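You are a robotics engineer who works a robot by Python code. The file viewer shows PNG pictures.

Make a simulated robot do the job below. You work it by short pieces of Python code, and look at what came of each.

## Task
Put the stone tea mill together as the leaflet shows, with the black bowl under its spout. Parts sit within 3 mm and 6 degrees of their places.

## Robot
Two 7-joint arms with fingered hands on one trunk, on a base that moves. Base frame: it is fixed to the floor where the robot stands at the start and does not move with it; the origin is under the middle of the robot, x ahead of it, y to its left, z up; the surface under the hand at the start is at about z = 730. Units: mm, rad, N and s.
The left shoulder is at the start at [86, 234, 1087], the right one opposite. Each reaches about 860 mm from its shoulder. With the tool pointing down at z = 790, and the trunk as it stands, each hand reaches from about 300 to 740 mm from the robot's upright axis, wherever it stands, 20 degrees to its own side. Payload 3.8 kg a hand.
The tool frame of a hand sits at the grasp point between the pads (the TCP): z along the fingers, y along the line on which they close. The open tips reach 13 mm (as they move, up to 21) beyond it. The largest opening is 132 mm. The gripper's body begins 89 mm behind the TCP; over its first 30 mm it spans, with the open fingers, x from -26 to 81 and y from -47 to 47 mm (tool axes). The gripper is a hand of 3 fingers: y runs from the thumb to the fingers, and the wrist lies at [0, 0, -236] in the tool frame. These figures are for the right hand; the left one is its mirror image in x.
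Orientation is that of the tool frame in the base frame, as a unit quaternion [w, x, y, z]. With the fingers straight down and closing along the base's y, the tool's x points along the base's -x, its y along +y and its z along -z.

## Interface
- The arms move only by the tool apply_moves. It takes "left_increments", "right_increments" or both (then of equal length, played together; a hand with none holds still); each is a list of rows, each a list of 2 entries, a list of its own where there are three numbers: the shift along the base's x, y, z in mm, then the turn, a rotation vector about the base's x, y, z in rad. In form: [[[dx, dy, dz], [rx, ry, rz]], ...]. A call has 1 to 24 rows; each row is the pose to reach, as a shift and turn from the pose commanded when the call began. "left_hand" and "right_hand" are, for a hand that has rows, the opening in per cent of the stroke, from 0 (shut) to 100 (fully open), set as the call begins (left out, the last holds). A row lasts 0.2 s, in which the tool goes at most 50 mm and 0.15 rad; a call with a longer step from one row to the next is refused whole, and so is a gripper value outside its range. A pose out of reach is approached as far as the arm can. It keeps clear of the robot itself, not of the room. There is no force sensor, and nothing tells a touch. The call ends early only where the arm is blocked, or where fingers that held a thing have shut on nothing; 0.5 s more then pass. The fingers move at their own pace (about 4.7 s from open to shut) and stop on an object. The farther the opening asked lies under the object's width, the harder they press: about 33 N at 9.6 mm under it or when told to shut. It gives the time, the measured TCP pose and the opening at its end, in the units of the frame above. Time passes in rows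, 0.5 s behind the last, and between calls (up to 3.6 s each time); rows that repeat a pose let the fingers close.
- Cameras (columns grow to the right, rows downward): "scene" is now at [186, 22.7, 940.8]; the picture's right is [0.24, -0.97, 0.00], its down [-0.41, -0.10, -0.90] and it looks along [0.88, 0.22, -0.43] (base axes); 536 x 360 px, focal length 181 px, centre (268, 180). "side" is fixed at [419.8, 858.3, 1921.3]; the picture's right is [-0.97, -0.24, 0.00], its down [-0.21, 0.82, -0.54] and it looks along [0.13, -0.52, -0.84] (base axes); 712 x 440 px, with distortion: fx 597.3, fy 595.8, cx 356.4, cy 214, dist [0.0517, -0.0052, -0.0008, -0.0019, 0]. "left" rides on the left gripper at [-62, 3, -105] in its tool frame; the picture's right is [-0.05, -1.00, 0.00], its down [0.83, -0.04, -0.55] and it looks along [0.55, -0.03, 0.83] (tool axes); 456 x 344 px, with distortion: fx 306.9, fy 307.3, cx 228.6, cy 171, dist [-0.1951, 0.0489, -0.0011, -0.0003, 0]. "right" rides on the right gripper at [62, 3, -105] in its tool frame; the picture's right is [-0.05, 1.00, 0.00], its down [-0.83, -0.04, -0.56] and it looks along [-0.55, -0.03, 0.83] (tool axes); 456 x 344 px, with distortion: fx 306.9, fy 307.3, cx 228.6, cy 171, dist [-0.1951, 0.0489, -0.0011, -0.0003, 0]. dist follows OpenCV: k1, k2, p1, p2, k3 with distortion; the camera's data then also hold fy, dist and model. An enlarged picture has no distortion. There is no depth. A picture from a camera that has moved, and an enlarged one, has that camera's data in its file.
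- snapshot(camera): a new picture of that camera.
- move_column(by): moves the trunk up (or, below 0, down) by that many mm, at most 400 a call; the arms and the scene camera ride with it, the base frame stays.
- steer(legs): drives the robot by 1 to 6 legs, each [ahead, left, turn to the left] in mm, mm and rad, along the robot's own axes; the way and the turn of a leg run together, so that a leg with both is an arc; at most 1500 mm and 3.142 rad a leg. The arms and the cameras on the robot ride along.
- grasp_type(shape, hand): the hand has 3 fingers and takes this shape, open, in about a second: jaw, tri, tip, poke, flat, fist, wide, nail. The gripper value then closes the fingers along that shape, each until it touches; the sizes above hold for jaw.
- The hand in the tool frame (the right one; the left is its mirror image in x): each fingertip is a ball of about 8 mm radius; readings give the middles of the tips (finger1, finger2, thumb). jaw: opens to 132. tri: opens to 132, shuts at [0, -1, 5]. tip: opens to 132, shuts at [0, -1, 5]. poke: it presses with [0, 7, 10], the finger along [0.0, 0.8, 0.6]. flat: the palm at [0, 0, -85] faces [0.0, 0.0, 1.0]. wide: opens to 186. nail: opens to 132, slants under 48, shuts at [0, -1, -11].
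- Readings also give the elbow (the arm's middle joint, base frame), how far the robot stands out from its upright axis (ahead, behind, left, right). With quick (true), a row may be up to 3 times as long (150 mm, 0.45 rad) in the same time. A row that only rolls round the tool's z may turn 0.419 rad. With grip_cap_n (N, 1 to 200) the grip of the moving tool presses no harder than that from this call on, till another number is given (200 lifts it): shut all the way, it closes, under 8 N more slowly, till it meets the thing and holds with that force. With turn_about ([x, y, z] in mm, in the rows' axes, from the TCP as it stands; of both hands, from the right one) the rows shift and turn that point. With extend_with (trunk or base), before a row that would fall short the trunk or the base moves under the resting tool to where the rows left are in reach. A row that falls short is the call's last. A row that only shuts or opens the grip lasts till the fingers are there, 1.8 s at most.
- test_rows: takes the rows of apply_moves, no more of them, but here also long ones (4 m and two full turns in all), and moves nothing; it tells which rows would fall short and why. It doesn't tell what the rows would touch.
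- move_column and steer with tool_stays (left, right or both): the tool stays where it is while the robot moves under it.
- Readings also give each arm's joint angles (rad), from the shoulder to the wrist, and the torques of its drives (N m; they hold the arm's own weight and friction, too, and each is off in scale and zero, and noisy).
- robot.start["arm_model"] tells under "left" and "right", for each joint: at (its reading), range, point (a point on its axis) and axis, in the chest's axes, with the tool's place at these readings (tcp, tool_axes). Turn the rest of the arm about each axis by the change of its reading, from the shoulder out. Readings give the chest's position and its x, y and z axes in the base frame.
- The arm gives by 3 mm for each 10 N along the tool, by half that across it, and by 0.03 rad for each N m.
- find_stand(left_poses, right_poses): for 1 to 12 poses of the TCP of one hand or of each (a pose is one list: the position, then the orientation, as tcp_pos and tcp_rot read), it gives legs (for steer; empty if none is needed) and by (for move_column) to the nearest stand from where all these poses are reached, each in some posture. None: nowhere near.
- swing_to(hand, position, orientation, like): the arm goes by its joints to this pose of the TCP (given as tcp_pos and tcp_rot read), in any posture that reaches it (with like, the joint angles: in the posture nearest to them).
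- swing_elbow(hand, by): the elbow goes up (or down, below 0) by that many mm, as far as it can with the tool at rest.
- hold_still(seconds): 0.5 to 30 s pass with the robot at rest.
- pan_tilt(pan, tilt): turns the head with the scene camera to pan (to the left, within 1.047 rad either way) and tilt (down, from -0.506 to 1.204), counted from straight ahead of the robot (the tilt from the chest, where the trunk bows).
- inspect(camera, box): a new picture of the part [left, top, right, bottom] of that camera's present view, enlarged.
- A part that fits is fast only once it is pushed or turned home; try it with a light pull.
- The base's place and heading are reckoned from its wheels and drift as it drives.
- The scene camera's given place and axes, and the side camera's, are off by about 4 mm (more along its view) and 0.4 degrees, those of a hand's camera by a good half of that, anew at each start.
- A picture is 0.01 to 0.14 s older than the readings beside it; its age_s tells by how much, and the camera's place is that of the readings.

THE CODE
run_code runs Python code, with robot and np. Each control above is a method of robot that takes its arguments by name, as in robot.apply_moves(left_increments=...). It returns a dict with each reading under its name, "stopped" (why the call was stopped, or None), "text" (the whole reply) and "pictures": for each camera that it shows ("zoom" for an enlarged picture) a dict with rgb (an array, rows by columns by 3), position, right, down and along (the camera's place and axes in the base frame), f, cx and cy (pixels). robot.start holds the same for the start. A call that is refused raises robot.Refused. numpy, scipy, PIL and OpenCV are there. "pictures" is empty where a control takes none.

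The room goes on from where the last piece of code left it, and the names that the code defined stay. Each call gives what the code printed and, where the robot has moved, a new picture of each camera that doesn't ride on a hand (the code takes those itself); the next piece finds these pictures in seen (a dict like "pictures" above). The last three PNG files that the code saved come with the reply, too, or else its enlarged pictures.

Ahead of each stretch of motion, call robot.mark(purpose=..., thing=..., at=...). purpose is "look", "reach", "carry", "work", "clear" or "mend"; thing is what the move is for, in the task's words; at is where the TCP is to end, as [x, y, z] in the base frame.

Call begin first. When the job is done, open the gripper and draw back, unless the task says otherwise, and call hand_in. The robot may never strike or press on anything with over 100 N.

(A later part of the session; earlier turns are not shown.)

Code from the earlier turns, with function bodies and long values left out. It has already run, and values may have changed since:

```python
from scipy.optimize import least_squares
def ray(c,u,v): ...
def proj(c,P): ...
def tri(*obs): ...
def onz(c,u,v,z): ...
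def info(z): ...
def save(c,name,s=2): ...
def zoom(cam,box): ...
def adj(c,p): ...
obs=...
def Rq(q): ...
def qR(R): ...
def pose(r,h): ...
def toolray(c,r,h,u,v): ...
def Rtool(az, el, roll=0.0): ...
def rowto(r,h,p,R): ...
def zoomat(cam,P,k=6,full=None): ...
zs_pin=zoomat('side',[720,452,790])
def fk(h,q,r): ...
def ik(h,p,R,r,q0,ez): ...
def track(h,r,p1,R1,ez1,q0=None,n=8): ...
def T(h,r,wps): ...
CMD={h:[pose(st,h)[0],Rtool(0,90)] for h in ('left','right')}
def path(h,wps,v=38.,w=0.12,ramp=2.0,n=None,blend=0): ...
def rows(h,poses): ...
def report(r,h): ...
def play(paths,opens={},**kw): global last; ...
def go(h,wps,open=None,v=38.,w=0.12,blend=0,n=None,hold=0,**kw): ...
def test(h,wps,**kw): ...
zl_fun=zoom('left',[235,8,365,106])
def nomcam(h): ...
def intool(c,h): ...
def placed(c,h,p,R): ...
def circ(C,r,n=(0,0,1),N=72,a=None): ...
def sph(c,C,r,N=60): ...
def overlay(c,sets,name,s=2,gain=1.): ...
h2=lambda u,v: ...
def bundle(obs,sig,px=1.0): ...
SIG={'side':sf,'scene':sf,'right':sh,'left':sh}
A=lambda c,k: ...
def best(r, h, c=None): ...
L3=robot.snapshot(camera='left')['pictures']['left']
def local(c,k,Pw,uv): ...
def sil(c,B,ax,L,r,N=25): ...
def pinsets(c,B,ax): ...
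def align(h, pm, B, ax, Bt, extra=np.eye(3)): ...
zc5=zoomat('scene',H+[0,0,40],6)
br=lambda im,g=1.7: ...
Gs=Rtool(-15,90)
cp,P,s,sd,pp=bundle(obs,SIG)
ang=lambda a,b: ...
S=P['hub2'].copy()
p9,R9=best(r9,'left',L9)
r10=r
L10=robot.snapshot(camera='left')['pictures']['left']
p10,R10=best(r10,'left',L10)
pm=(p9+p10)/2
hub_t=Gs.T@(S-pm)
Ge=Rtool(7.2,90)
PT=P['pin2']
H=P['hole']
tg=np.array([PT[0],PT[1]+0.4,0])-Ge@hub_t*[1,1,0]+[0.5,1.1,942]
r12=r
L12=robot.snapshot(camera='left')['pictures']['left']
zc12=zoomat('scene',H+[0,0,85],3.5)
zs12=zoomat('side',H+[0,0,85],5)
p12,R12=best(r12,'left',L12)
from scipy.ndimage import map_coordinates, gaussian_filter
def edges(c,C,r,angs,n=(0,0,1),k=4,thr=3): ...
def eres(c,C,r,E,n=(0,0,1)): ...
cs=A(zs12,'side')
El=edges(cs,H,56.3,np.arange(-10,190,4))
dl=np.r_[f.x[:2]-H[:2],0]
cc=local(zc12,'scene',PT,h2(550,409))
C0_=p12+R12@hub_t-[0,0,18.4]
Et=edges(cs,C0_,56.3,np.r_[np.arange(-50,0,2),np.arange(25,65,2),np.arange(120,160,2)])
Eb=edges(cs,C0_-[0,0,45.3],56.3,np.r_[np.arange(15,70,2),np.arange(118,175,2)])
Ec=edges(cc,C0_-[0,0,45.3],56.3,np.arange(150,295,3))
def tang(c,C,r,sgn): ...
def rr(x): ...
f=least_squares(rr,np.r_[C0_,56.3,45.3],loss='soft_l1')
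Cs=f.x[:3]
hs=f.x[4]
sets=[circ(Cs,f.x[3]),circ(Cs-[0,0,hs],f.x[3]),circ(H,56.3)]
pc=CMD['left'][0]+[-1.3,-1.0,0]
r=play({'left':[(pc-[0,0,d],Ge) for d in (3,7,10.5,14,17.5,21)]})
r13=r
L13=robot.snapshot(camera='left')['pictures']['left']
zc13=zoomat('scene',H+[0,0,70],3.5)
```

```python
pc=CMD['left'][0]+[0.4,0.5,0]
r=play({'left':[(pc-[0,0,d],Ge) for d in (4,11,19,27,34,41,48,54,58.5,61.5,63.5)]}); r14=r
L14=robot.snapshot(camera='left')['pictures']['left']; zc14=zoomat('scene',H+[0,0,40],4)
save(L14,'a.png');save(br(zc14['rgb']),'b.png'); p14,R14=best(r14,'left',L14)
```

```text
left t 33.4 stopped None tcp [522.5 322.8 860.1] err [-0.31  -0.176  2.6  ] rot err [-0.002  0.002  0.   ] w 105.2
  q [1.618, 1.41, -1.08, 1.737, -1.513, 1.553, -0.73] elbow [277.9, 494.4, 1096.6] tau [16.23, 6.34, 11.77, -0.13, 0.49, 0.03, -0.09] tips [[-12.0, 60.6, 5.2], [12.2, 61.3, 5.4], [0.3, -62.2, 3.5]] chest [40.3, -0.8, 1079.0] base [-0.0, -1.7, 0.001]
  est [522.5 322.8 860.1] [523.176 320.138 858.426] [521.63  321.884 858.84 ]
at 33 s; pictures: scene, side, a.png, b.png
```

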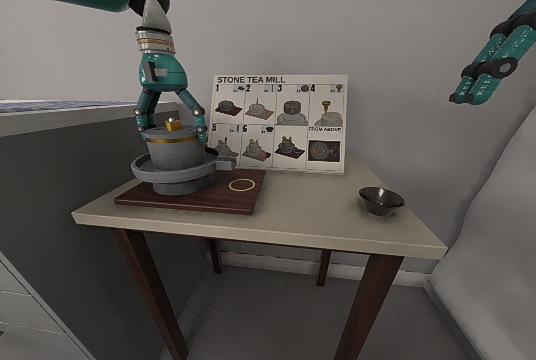

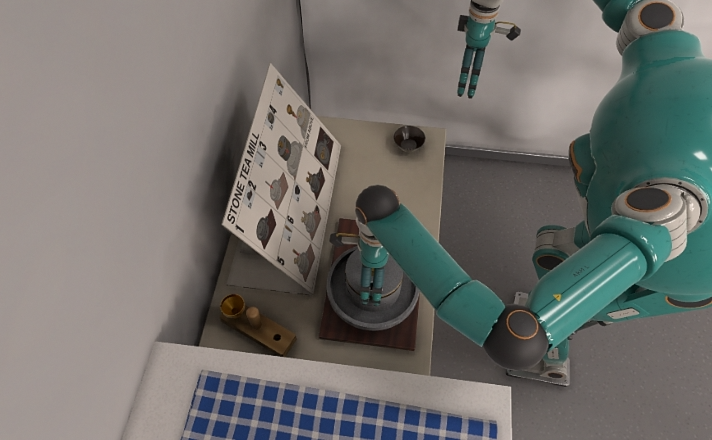

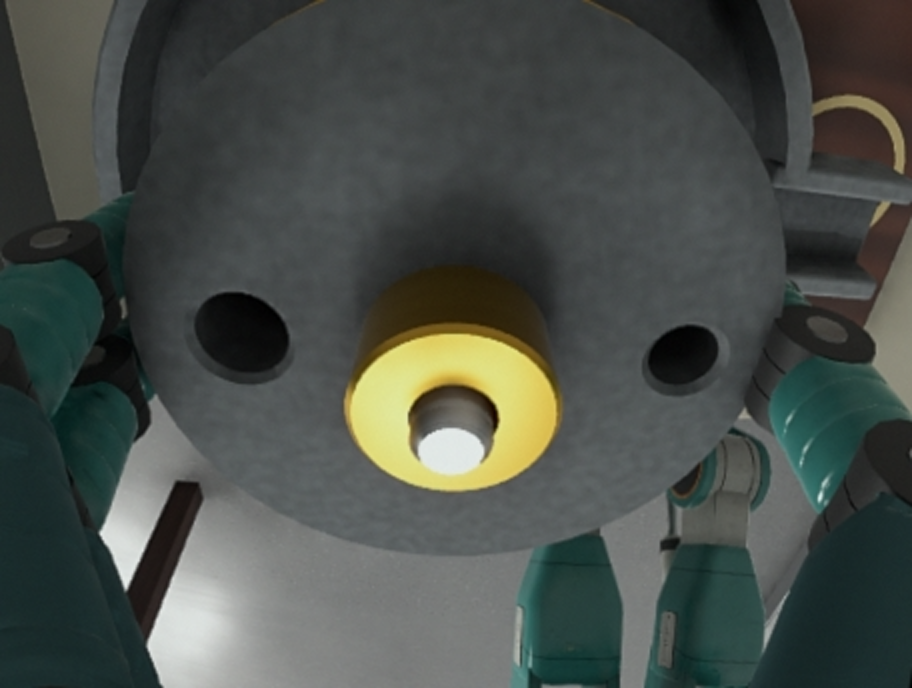

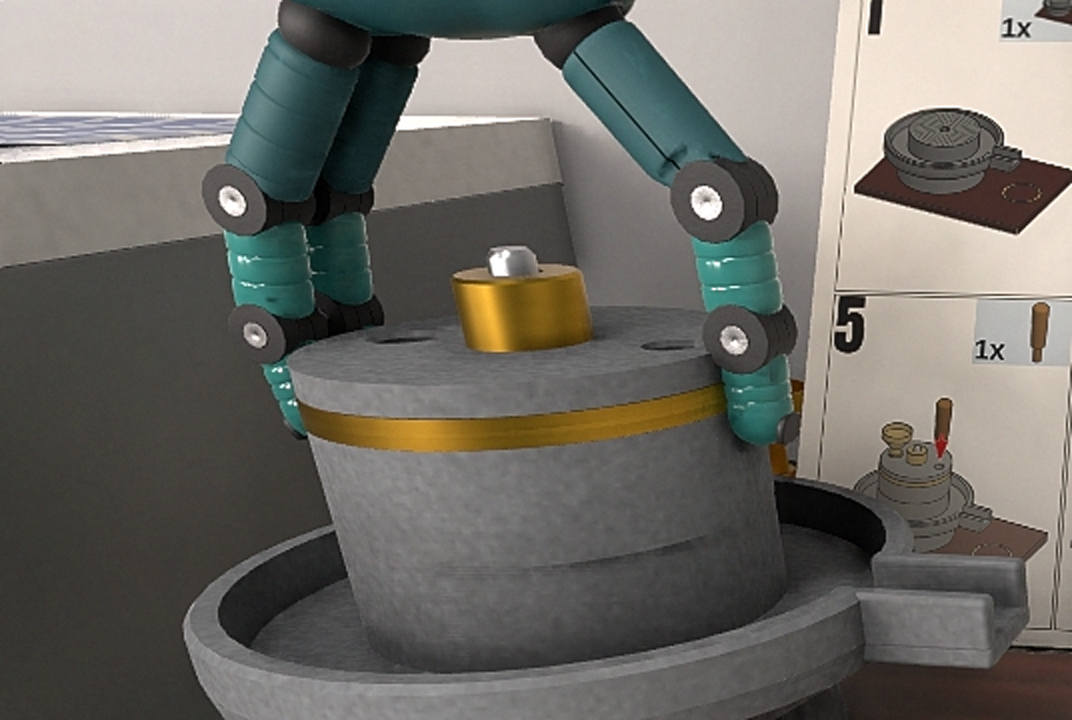

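```python
pc=CMD['left'][0]
robot.mark(purpose='clear',thing='upper stone',at=[523,323,940])
r=go('left',[(pc,Ge)],n=1,open=132)
r=go('left',[([pc[0],pc[1],940],Ge)],v=25); r15=r
L15=robot.snapshot(camera='left')['pictures']['left']; zc15=zoomat('scene',H+[0,0,40],5); zs15=zoomat('side',H+[0,0,40],6)
save(br(L15['rgb'],1.3),'a.png');save(br(zc15['rgb']),'b.png');save(br(zs15['rgb']),'c.png'); p15,R15=best(r15,'left',L15)
```

```text
left t 35.2 stopped None tcp [522.5 320.1 856.2] err [-0.31  -2.876 -1.3  ] rot err [-0.     0.    -0.002] w 131.7
  q [1.614, 1.408, -1.082, 1.735, -1.515, 1.55, -0.73] elbow [278.5, 494.8, 1096.5] tau [13.49, 4.95, 9.06, -0.44, -0.01, -0.03, -0.08] tips [[-11.7, 73.8, 4.6], [12.3, 74.2, 4.6], [-0.1, -75.3, 3.7]] chest [39.8, -1.1, 1079.0] base [-0.0, -1.7, 0.001]
left t 36.7 stopped None tcp [523.1 321.9 941.3] err [ 0.29  -1.076  1.3  ] rot err [-0.002 -0.    -0.002] w 131.8
  q [1.747, 1.422, -1.012, 1.691, -1.431, 1.73, -0.74] elbow [279.7, 491.4, 1124.9] tau [13.1, 4.02, 8.84, -0.67, 0.02, -0.01, -0.06] tips [[-11.7, 73.8, 4.6], [12.3, 74.2, 4.6], [-0.1, -75.3, 3.7]] chest [38.5, -0.2, 1079.9] base [-0.0, -1.7, 0.001]
  est [523.1 321.9 941.3] [522.095 320.988 939.973] [524.265 321.221 940.226]
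at 37 s; pictures: scene, side, a.png, b.png, c.png
```

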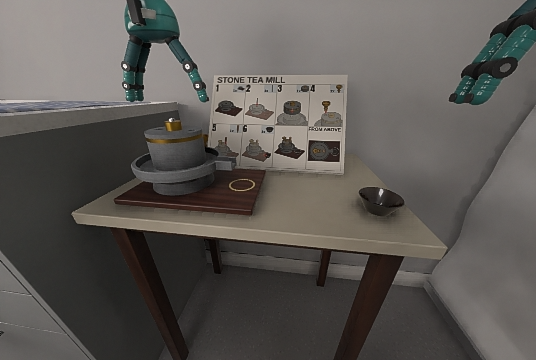

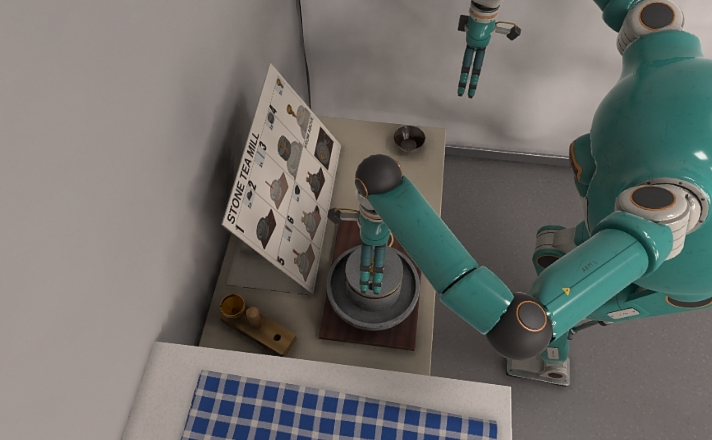

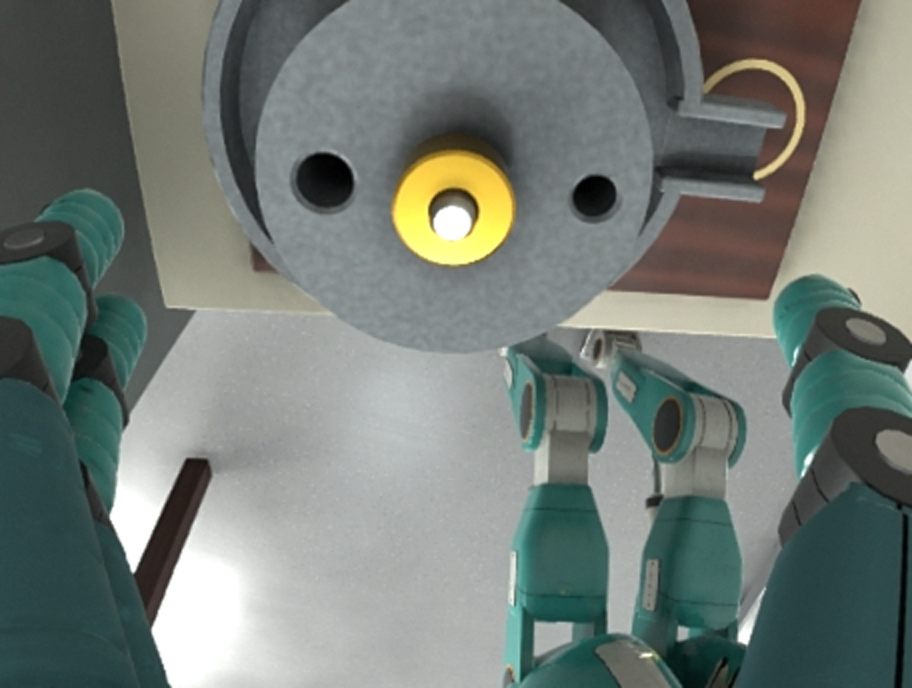

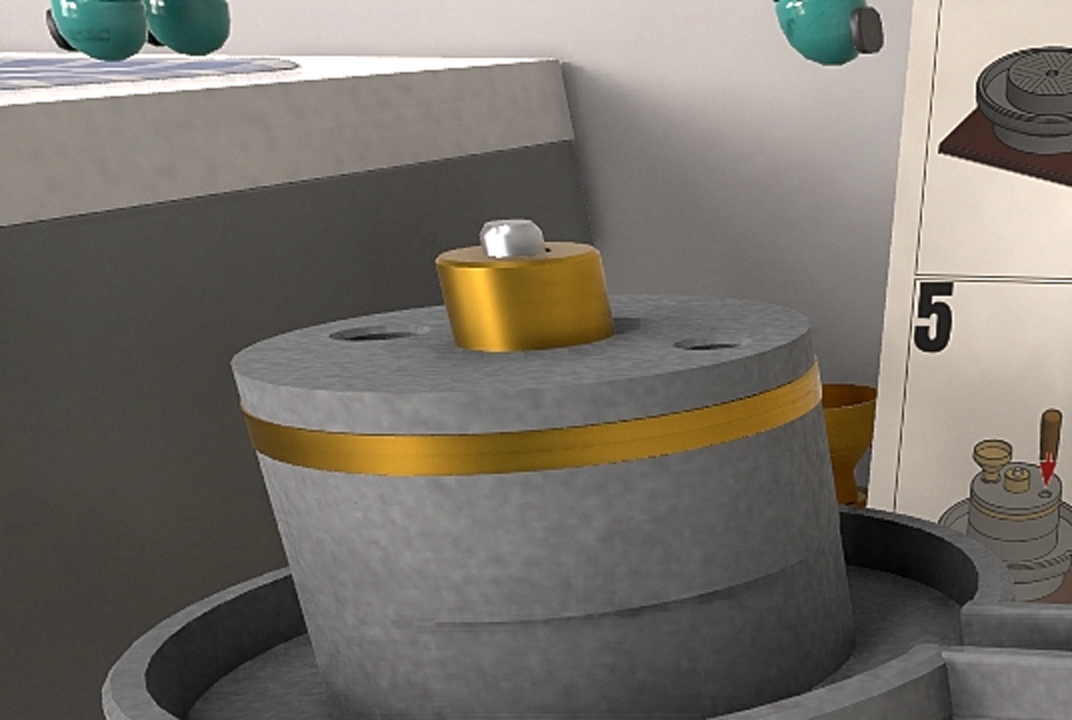

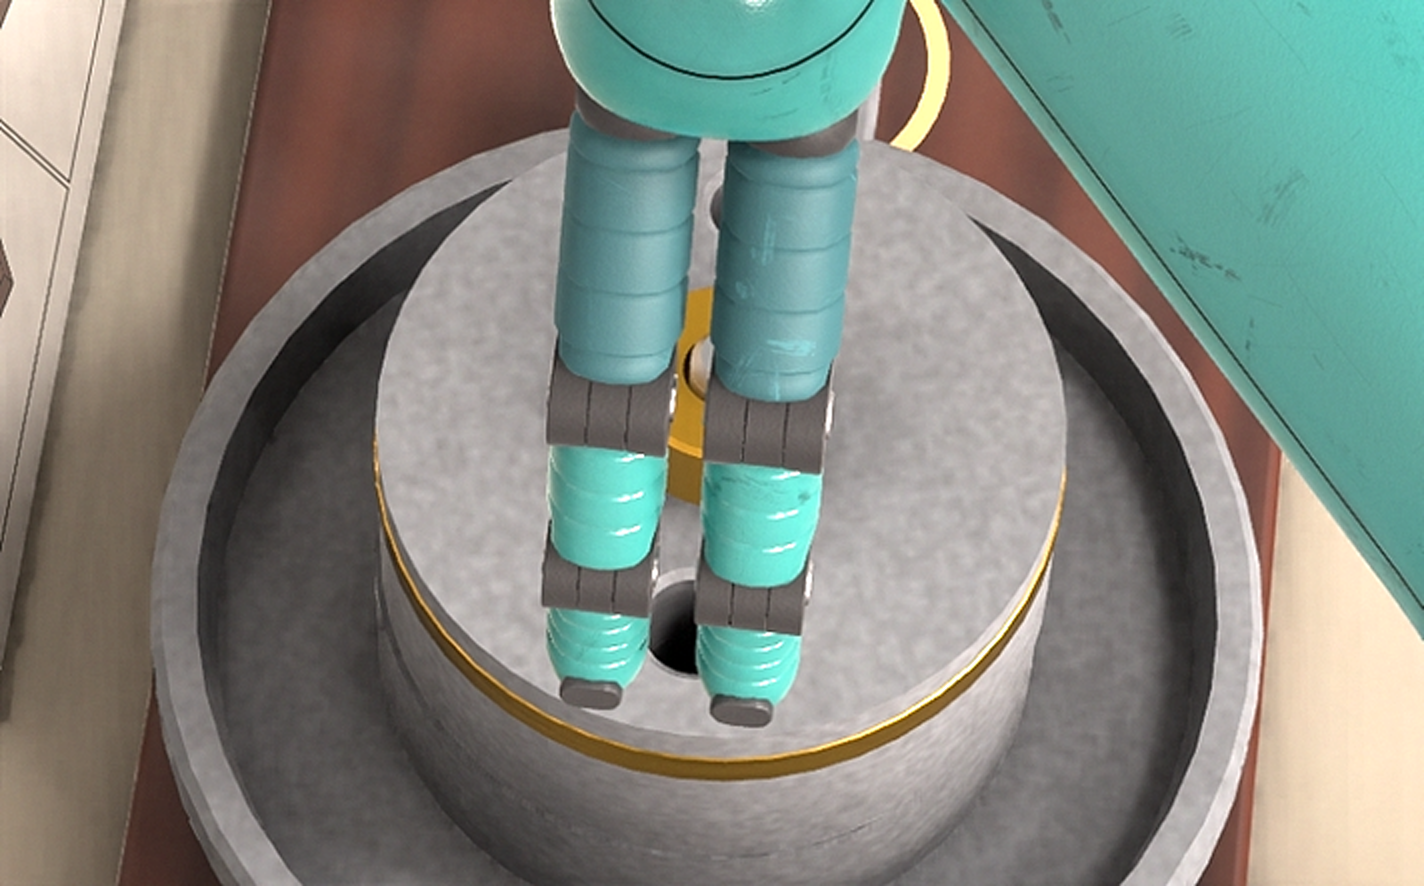

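```python
obs['big3']=[('left',L15,*h2(323.5,182.5)),('scene',zc15,*h2(380,331.5))]
obs['small3']=[('left',L15,*h2(596,198.5)),('scene',zc15,*h2(713,344))]
obs['pin3']=[('left',L15,*h2(452.5,223)),('scene',zc15,*h2(511,222))]
obs['tcB']=[('left',L3,*h2(522,121)),('left',zl_fun,45,43)]
cp,P,s,sd,pp=bundle(obs,SIG); print(cp, np.sqrt(np.mean(s.fun**2)))
for n in ('hole','pin3','ring','big3','small3','handle','pinhole','tcB'): print(n,P[n],sd[n])
print(ang(P['big3'],P['small3']))
uv=lambda p:(round(0.9932*p[0]+0.1167*p[1],1),round(-0.1167*p[0]+0.9932*p[1],1))
print('table back',uv(onz(A(zl_fun,'left'),45,43,731)))
zs_r2=zoomat('side',[760,440,790])
F0=np.array([789.,432,798]); views=[A(zs_r2,'side'),A(zl_fun,'left'),A(zc5,'scene')]
for it in range(3):
    rf=24.5 if it==0 else f.x[3]
    Es=[edges(views[0],F0,rf,np.arange(200,380,4),k=5),edges(views[1],F0,rf,np.arange(-70,80,4),k=6),edges(views[2],F0,rf,np.arange(-10,135,4),k=3)]
    f=least_squares(lambda x:np.concatenate([eres(c,x[:3],x[3],E) for c,E in zip(views,Es)]),np.r_[F0,rf],loss='soft_l1'); F0=f.x[:3]
print('funnel',f.x,[len(E) for E in Es],np.median(abs(f.fun)),uv(F0)); rf=f.x[3]
Hd=P['handle']
sets=[circ(F0,rf),circ(F0-[0,0,9],rf),circ([F0[0],F0[1],758],11.5,N=30),circ(Hd-[0,0,4],12,N=36),circ([Hd[0],Hd[1],760],10,N=30)]
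for nm,c in zip('abc',views): overlay(c,sets,nm+'.png',gain=1.6)
```

```text
{'side': array([ 0.328, -0.628, -1.115,  0.001, -0.003,  0.001]), 'scene': array([-0.794, -0.244, -6.775, -0.005, -0.003, -0.006]), 'right': array([-0.967,  1.085, -1.864, -0.001, -0.001,  0.   ]), 'left': array([ 0.239, -0.262,  6.287, -0.001, -0.   ,  0.001])} 0.40101127568430045
hole [522.441 322.838 825.993] [0.529 0.5   0.99 ]
pin3 [522.62  321.977 895.957] [0.978 0.833 1.266]
ring [539.268 178.737 747.35 ] [0.754 0.685 1.278]
big3 [518.752 359.101 871.955] [0.932 0.892 1.322]
small3 [527.501 280.814 871.567] [1.03  0.876 1.221]
handle [734.569 446.295 829.071] [1.111 0.813 1.305]
pinhole [686.988 459.226 756.417] [1.004 0.783 1.69 ]
tcB [846.723 532.017 728.176] [32.716 17.381 30.436]
96.37650794900576
table back (np.float64(899.4), np.float64(428.6))
funnel [790.458 433.334 796.284  23.659] [43, 38, 8] 0.6299537200340596 (np.float64(835.7), np.float64(338.1))
at 37 s; pictures: a.png, b.png, c.png
```

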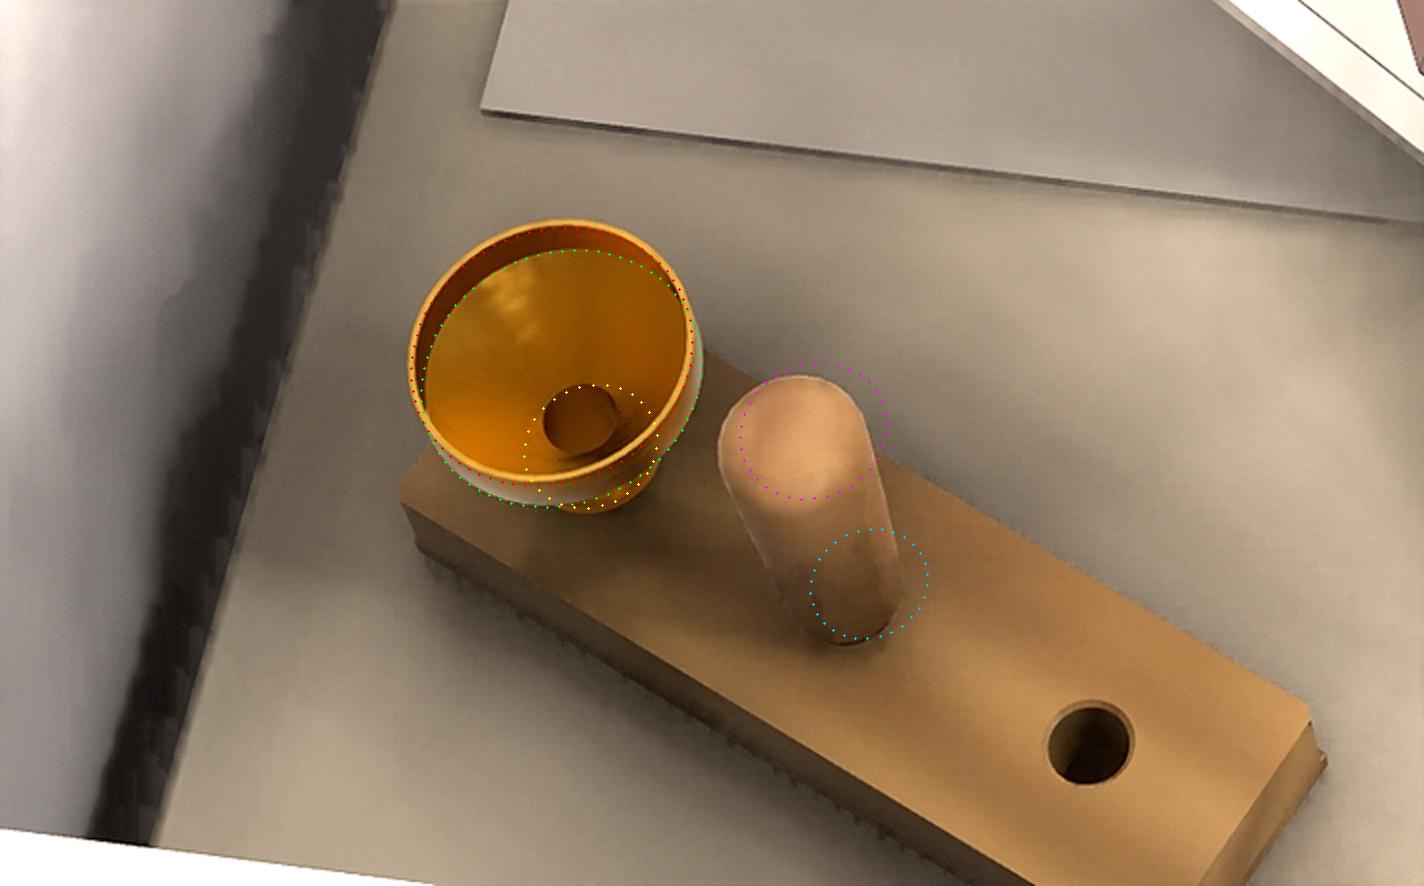

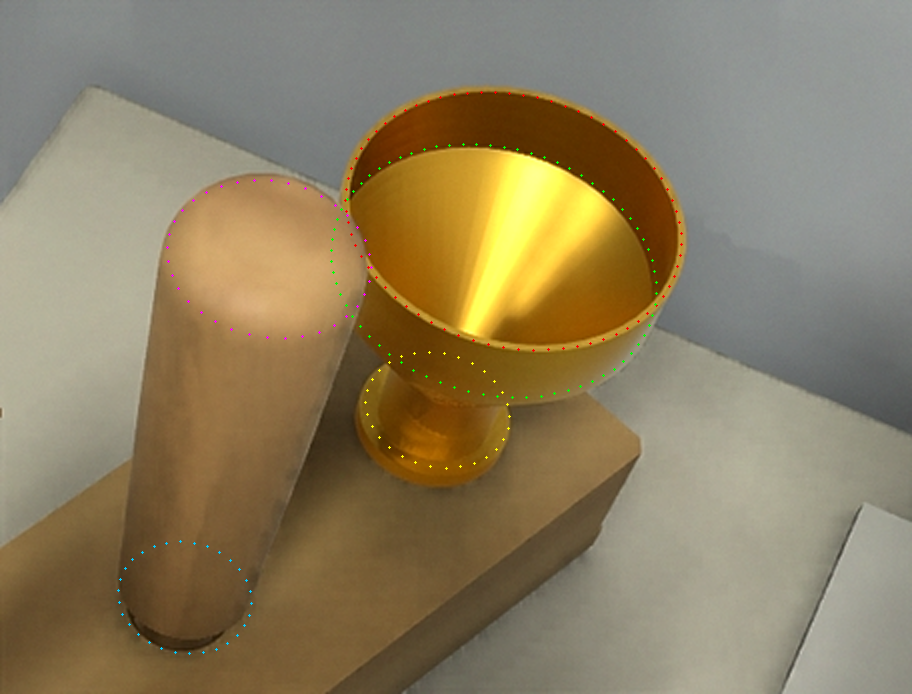

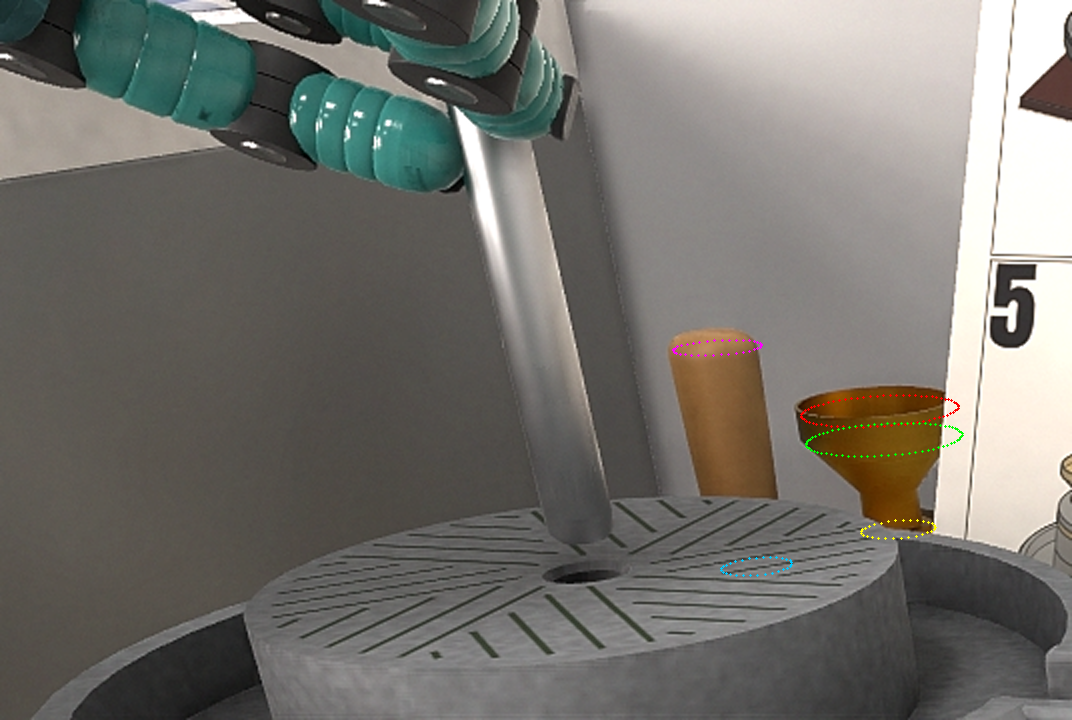

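```python
zs_lf=zoom('side',[140,200,330,360]); zc_lf=zoom('scene',[170,62,260,122]); 
zr_b=zoomat('right',[530,-116,760],2.5); zc_b=zoomat('scene',[530,-116,750],6); zs_b=zoomat('side',[530,-116,750],6); zc_sp=zoomat('scene',[539,179,775],6)
F0=np.array([790.5,433.5,797.2]); Hd=np.array([738.7,446.3,829.])
robot.mark(purpose='reach',thing='funnel',at=[790,433,797])
r=robot.steer(legs=[[135,40,0]]); last=r; r16=r; print(r['text'])
L16=robot.snapshot(camera='left')['pictures']['left']
save(br(zs_lf['rgb'],1.3),'a.png');save(br(zc_lf['rgb'],1.3),'b.png');save(br(L16['rgb'],1.3),'c.png')
```

```text
time_s: 38.6
left_tcp_pos: [656.1, 361.4, 941.1]
left_tcp_rot: [0.0, -0.062, 0.998, 0.0]
left_gripper_width: 131.8
left_shape: jaw
left_fingertips: [[-11.7, 73.8, 4.6], [12.3, 74.2, 4.6], [-0.1, -75.3, 3.7]]
left_joint angles: [1.747, 1.424, -1.012, 1.693, -1.431, 1.73, -0.74]
left_joint torques: [12.94, 4.61, 8.95, -0.48, -0.02, -0.1, 0.0]
left_elbow: [415.5, 530.9, 1125.7]
right_tcp_pos: [551.9, -154.7, 951.2]
right_tcp_rot: [-0.001, 0.001, 1.0, 0.0]
right_gripper_width: 131.6
right_shape: jaw
right_fingertips: [[11.8, 73.6, 4.7], [-12.7, 73.7, 5.3], [0.3, -74.9, 3.6]]
right_joint angles: [1.913, 1.347, -1.08, 2.14, 1.841, -1.679, -0.304]
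right_joint torques: [10.71, 3.6, 6.1, -1.93, -0.1, 0.05, -0.03]
right_elbow: [436.9, -429.3, 1146.0]
trunk travel left (down, up): [-380.0, 101.0]
robot x, y, heading: [129.2, 41.7, 0.003]
stands out: [610.0, 280.0, 557.0, 531.0]
chest position: [172.1, 38.7, 1079.0]
chest axes: [[0.8975, -0.0001, -0.4411], [0.0002, 1.0, 0.0001], [0.4411, -0.0002, 0.8975]]
head pan, tilt: [0.246, 0.44]
at 39 s; pictures: scene, side, a.png, b.png, c.png
```

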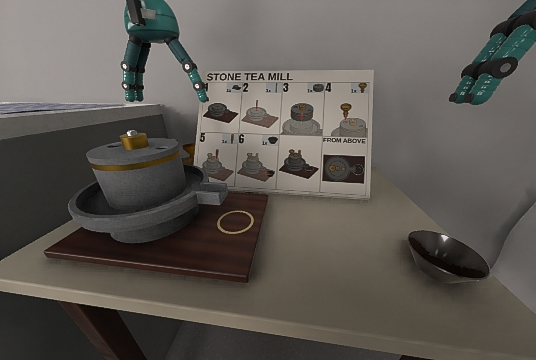

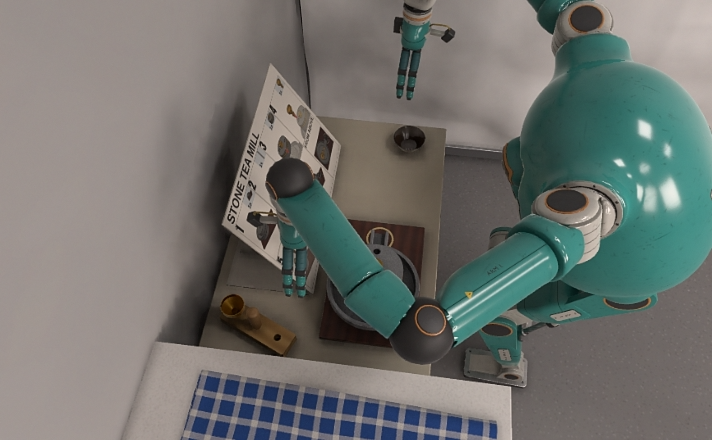

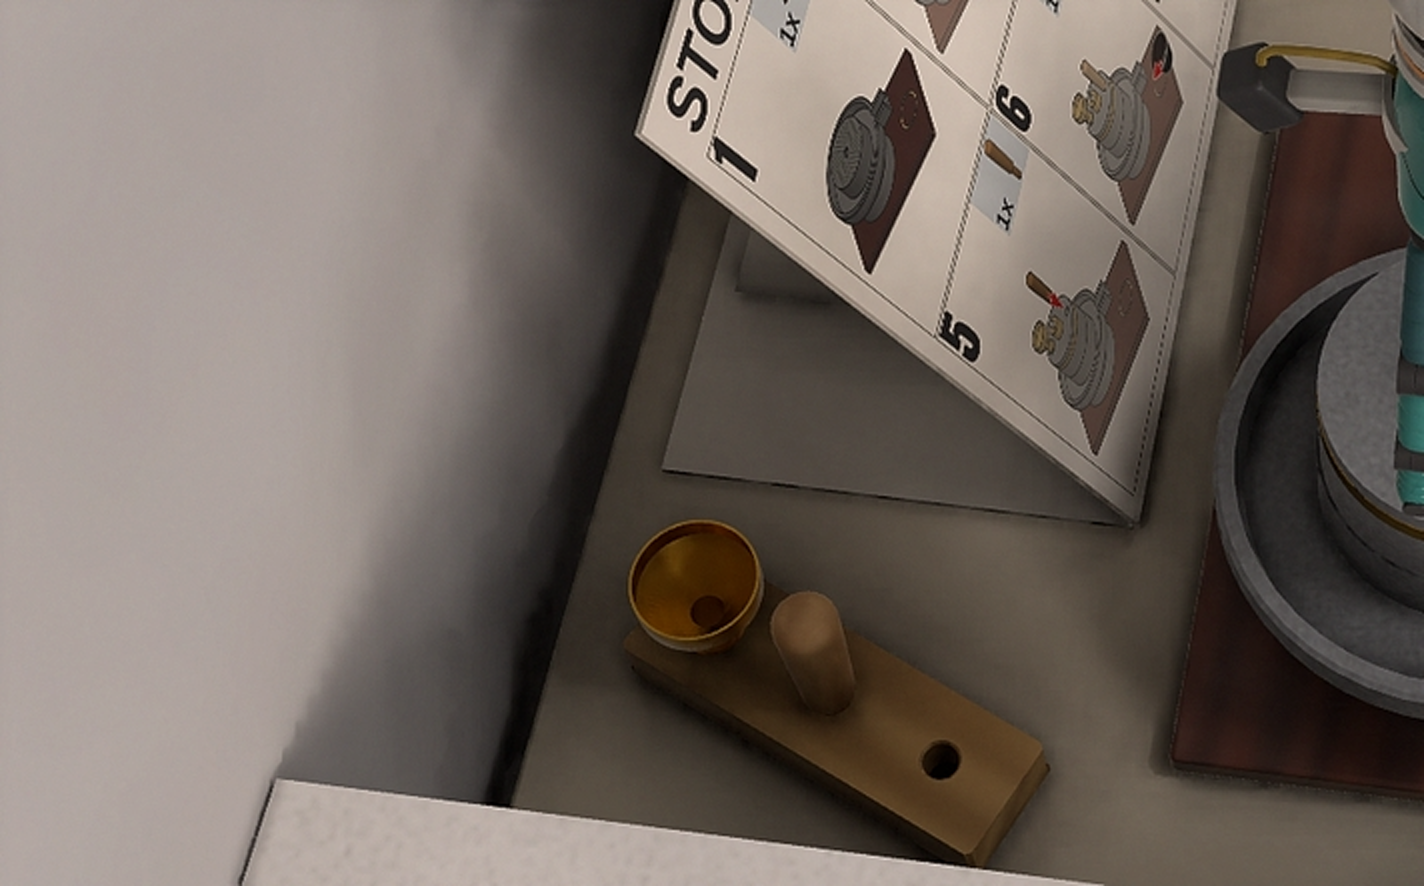

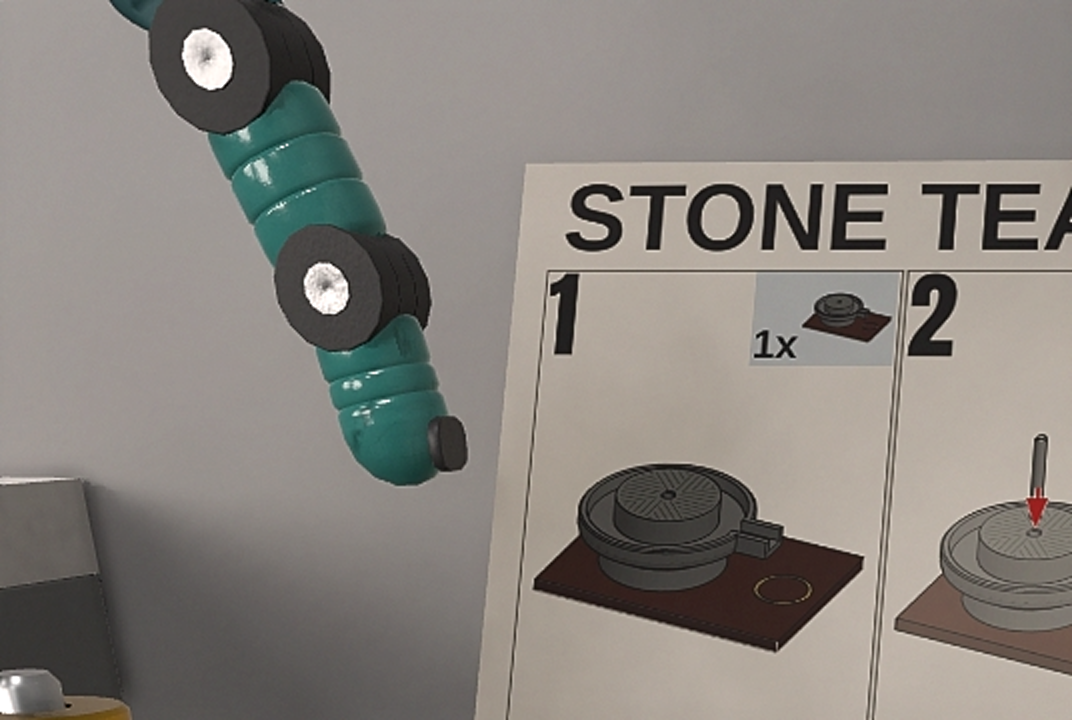

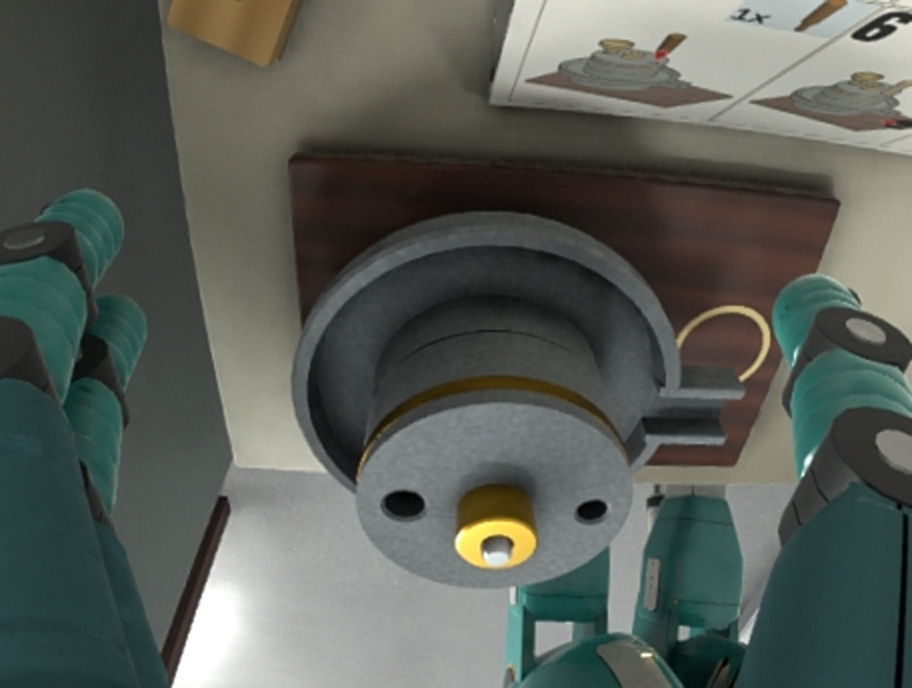

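```python
p16,R16=best(r16,'left',L16); c=A(placed(L16,'left',p16,R16),'left')
for n,(u,v) in (('big3',(404,504.5)),('small3',(592,511)),('pin3',(497,559))): print(n,onz(c,*h2(u,v),P[n][2])-P[n])
print('ring',onz(A(seen['scene'],'scene'),236,221.5,747.3)-P['ring'])
CMD['left'][0]=CMD['left'][0]+(p16-p15)*[1,1,0]
R16r=robot.snapshot(camera='right')['pictures']['right']; pr16,_=best(r16,'right',R16r); CMD['right'][0]=pr16.copy()
LT=tri((A(zs_lf,'side'),*h2(637,131)),(A(zc_lf,'scene'),*h2(527,164))); LB=tri((A(zs_lf,'side'),*h2(1140,521)),(c,*h2(491,103))); CF=tri((A(zs_lf,'side'),*h2(277,778)),(A(zc_lf,'scene'),*h2(81,480)))
print(LT,LB,CF,uv(LT[0]),uv(LB[0]),uv(CF[0])); LT,LB,CF=LT[0],LB[0],CF[0]
def handballs(h,w):
    sx=-1 if h=='left' else 1; t=w/2+8.5; dip=np.interp(w,[0,32,106,132],[30,41,66,74]); pip=np.interp(w,[0,32,70,132],[48,52,58,59]); B=[]
    for x,sg in ((12,1),(-12,1),(0,-1)):
        ch=np.array([[x,sg*t,4.6,10],[x,sg*dip,-13,10],[x,sg*pip,-47,12],[x,sg*28,-92,12]])
        for a,b in zip(ch[:-1],ch[1:]): B+=list(np.linspace(a,b,6))
    B+=[[0,y,z,27] for y in (-21,0,21) for z in (-110,-125)]+[[0,0,z,35] for z in range(-150,-237,-17)]+[[0,0,-236,40],[sx*67,3,-113,19],[sx*45,3,-120,12],[-sx*32,0,-118,11],[-sx*32,0,-138,11]]
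    return np.array(B,float)
def segd(Q,a,b):
    d=b-a;t=np.clip((Q-a)@d/(d@d),0,1);return np.linalg.norm(Q-a-np.outer(t,d),axis=1)
U=np.array([.9932,.1167,0]);V=np.array([-.1167,.9932,0])
def clear(h,poses,ws,extra=None,obst={}):
    out=[]
    for (p,R),w in zip(poses,np.broadcast_to(ws,len(poses))):
        B=handballs(h,w)
        if extra is not None: B=np.vstack([B,extra])
        Q=B[:,:3]@R.T+p; rad=B[:,3]; Ql=Q+np.outer(np.maximum(0,LT@V-Q@V),V)
        d=[(segd(Ql,LB,LT)-rad-3).min(),(CF@U-Q@U-rad).min(),(np.hypot(np.maximum(0,CF@V-Q@V),np.maximum(0,Q[:,2]-916))-rad).min()]
        d+=[(segd(Q,np.array(a,float),np.array(b,float))-rad-ro).min() for a,b,ro in obst.values()]
        out.append(np.r_[p,d])
    print('x y z leaflet wall counter',*obst); print(np.round(out))
Gf=Rtool(-12,81)
pf=F0-[0,0,4.7]-Gf@np.array([0,0.6,4.6])
wf=[([735,452,880],Rtool(-5,84)),(pf+[-6,8,42],Gf)]
ps=path('left',wf+[(pf,Gf)],v=16,w=.06,blend=1.5)
clear('left',ps,np.maximum(66,132-5.6*np.arange(len(ps))),obst={'handle':([738.7,446.3,760],[738.7,446.3,820],12.5)})
print(test('left',wf+[(pf,Gf),(pf+[0,0,30],Gf),([740,455,910],Gf),([519,359,950],Rtool(7,81)),([519,359,910],Rtool(7,81))]))
```

```text
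est [656.1 361.4 941.1] [655.427 360.305 939.498] [654.849 359.37  940.219]
big3 [ 1.486 -0.517  0.   ]
small3 [ 0.826 -0.061  0.   ]
pin3 [-0.116 -0.52   0.   ]
ring [ 0.586 -3.354 -0.05 ]
  est [ 551.9 -154.7  951.2] [ 552.103 -155.24   949.601] [ 550.747 -153.613  949.169]
(array([798.974, 363.254, 997.631]), [0.77, 0.77]) (array([651.053, 341.966, 731.062]), [0.85, 0.85]) (array([857.05 , 574.609, 912.545]), [0.86, 0.86]) (np.float64(835.9), np.float64(267.5)) (np.float64(686.5), np.float64(263.7)) (np.float64(918.3), np.float64(470.7))
x y z leaflet wall counter handle
[[657. 365. 938.  72. 137. 102. 116.]
 [664. 372. 933.  65. 130.  97. 107.]
 [673. 382. 926.  58. 122.  90.  95.]
 [682. 392. 920.  48. 113.  82.  85.]
 [691. 403. 913.  37. 104.  74.  76.]
 [700. 413. 906.  26.  96.  66.  68.]
 [709. 423. 899.  18.  87.  59.  62.]
 [718. 433. 893.  18.  78.  52.  58.]
 [727. 442. 886.  21.  70.  45.  55.]
 [737. 447. 878.  23.  61.  41.  50.]
 [748. 448. 869.  23.  52.  40.  40.]
 [759. 447. 860.  19.  42.  43.  35.]
 [770. 444. 850.  19.  33.  47.  32.]
 [779. 441. 838.  23.  27.  51.  32.]
 [784. 439. 826.  28.  22.  54.  33.]
 [788. 436. 812.  31.  19.  57.  34.]
 [789. 434. 801.  30.  18.  59.  34.]
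 [790. 433. 797.  30.  18.  60.  35.]]
every row is in reach
at 39 s; pictures: scene, side
```

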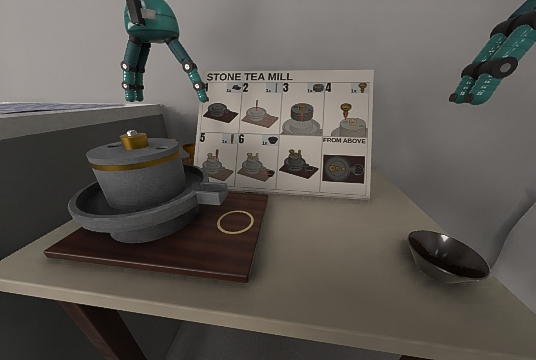

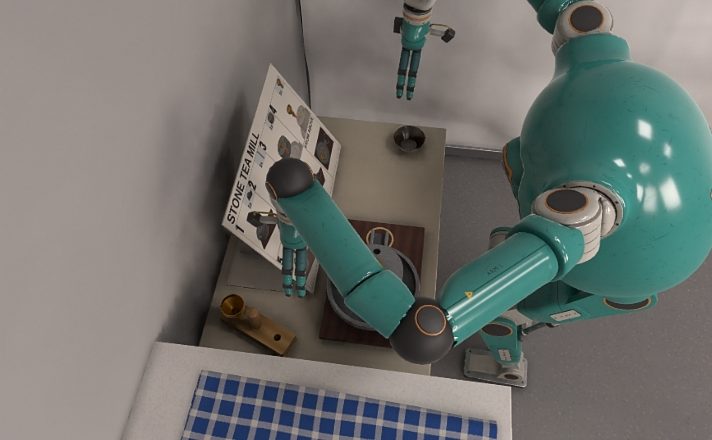

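```python
wf=[([722,460,885],Rtool(-4,84)),(pf+[-4,7,40],Gf)]
r=go('left',wf,v=19,w=.06,blend=1.5,open=66); r17=r
L17=robot.snapshot(camera='left')['pictures']['left']; p17,R17=best(r17,'left',L17); zs17=zoomat('side',[770,440,810],4)
sets=[circ(F0,24.3),circ(Hd-[0,0,4],12.3,N=36),circ(P['pinhole'],8,N=30)]
overlay(A(placed(L17,'left',p17,R17),'left'),sets,'a.png',gain=1.3); overlay(A(zs17,'side'),sets,'b.png',gain=1.5)
```

```text
left t 41.7 stopped None tcp [787.8 439.3 837.5] err [ 2.129 -0.763  0.457] rot err [0.003 0.004 0.001] w 66.2
  q [1.625, 1.204, -1.051, 1.1, -1.625, 1.426, -1.515] elbow [456.5, 492.6, 1068.9] tau [16.1, 6.25, 7.99, 0.37, -0.06, -0.32, 0.04] tips [[-12.4, 41.0, 5.5], [11.5, 40.9, 4.8], [0.0, -41.7, 4.2]] chest [172.6, 40.2, 1079.9] base [129.4, 41.8, 0.003]
  est [787.8 439.3 837.5] [786.223 439.512 836.986] [787.018 439.023 836.756]
at 42 s; pictures: scene, side, a.png, b.png
```

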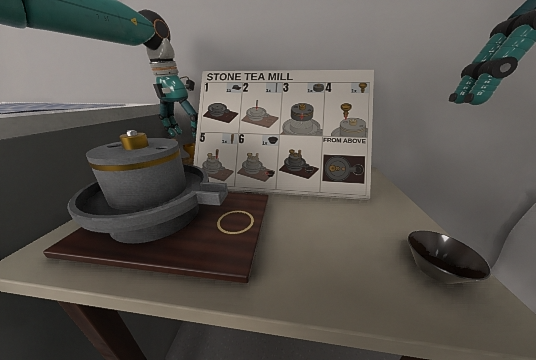

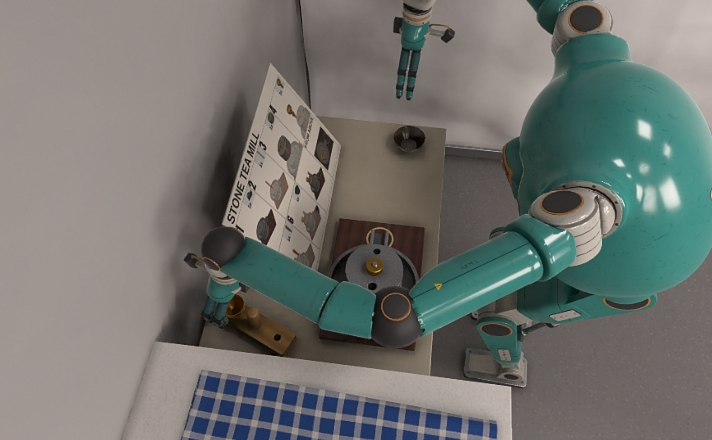

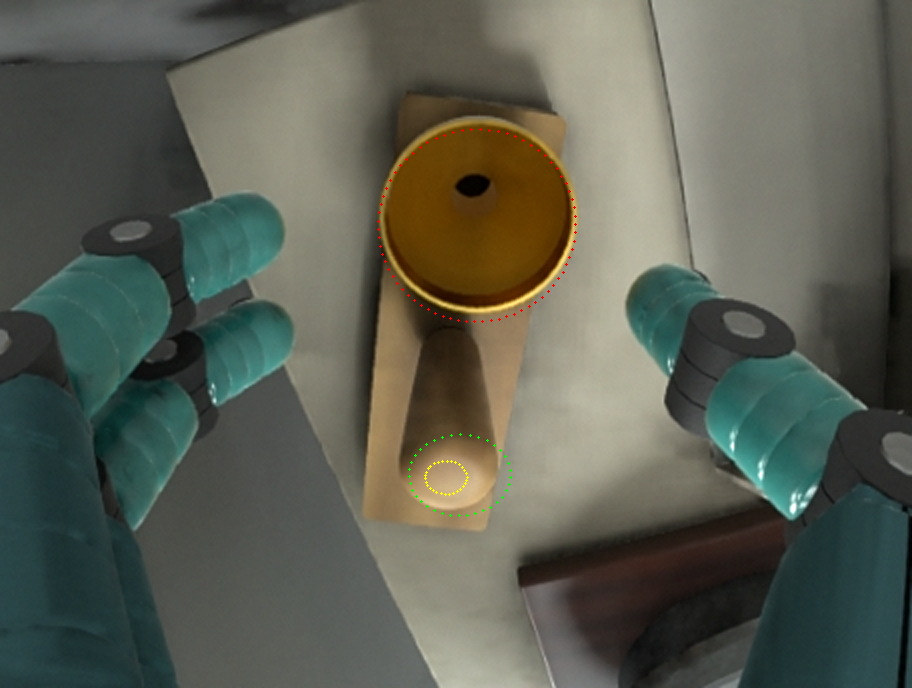

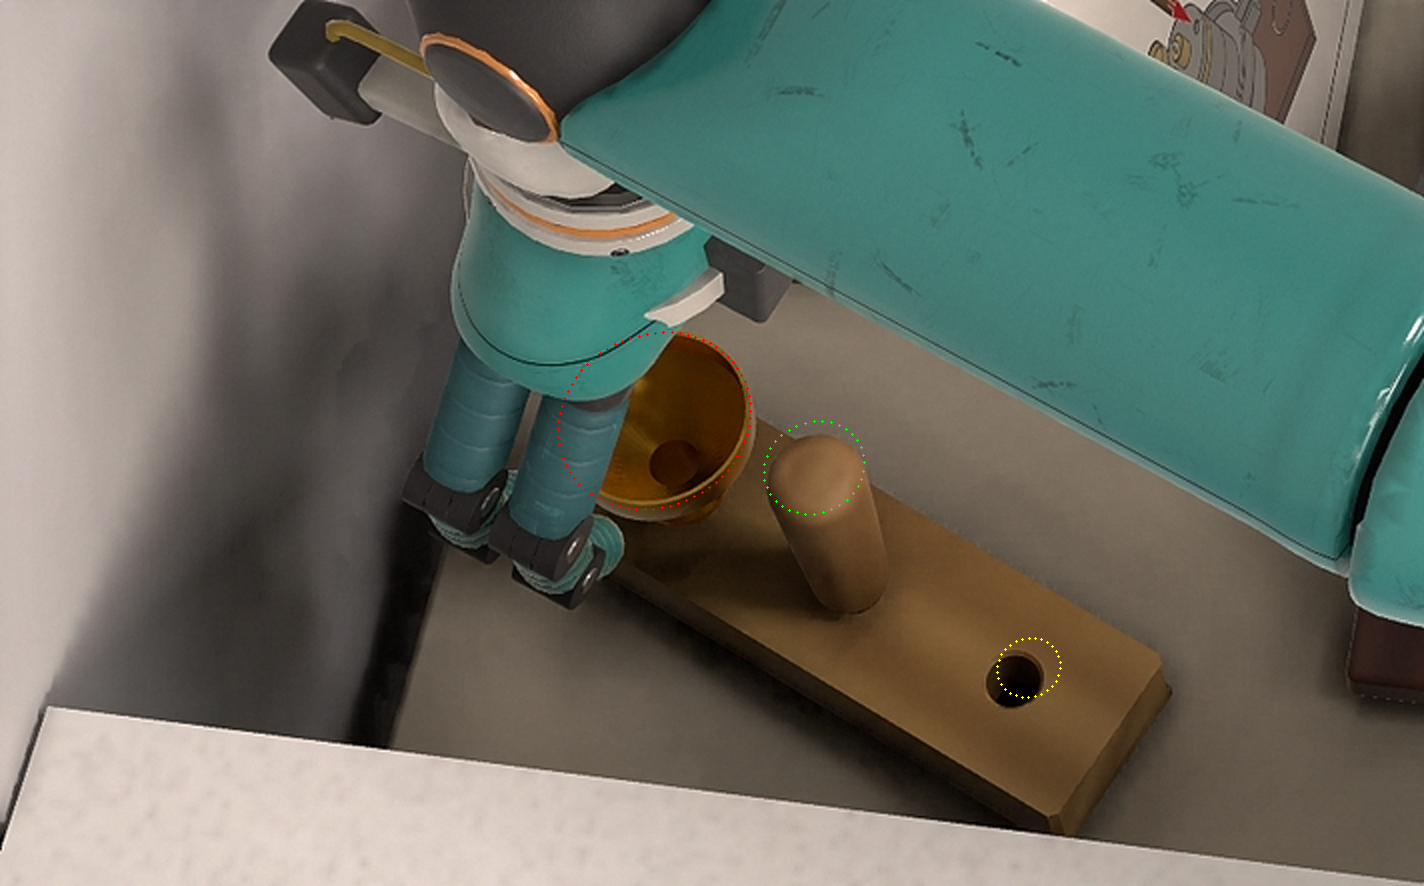

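```python
print('rack hole before/after',onz(A(zs_pin,'side'),441,307.5,756.4),onz(A(zs_r2,'side'),*h2(1090,743),756.4),onz(A(zs17,'side'),*h2(1016,680),756.4))
zl17=placed(zoomat('left',F0,2.6,L17),'left',p17,R17); zl17h=placed(zoomat('left',Hd-[0,0,25],2.6,L17),'left',p17,R17); zc17=zoomat('scene',F0+[0,0,15],6)
cl=A(zl17,'left'); Fq=F0+[3,0,0]
for it in range(3):
    E=edges(cl,Fq,24.6,np.arange(0,360,5),k=6 if it==0 else 3); f=least_squares(lambda x:eres(cl,[x[0],x[1],797.2],x[2],E),[Fq[0],Fq[1],24.3],loss='soft_l1',f_scale=.5); Fq[:2]=f.x[:2]
print('hand',f.x,len(E),np.median(abs(f.fun)))
cs=A(zs_r2,'side'); print('side',onz(cs,*h2(552,349),797.2),'handle',onz(cs,*h2(795,445),824),tri((cs,*h2(791,430)),(A(placed(L17,'left',p17,R17),'left'),*h2(448,480))))
sets=[circ(Fq,f.x[2]),circ(Fq-[0,0,9.7],f.x[2])]
overlay(cl,sets[:1],'a.png',gain=1.3); c=A(zc17,'scene'); overlay(c,sets+[sph(c,p17+R17@t,8) for t in r17['left_fingertips']],'b.png',gain=1.8); save(br(zl17h['rgb'],1.3),'c.png')
```

```text
rack hole before/after [687.131 459.153 756.4  ] [689.49  463.147 756.4  ] [689.004 463.225 756.4  ]
hand [793.365 433.456  24.501] 37 1.0388998387896913
side [790.483 432.592 797.2  ] handle [736.931 449.051 824.   ] (array([738.246, 448.305, 825.902]), [0.93, 0.93])
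at 42 s; pictures: a.png, b.png, c.png
```

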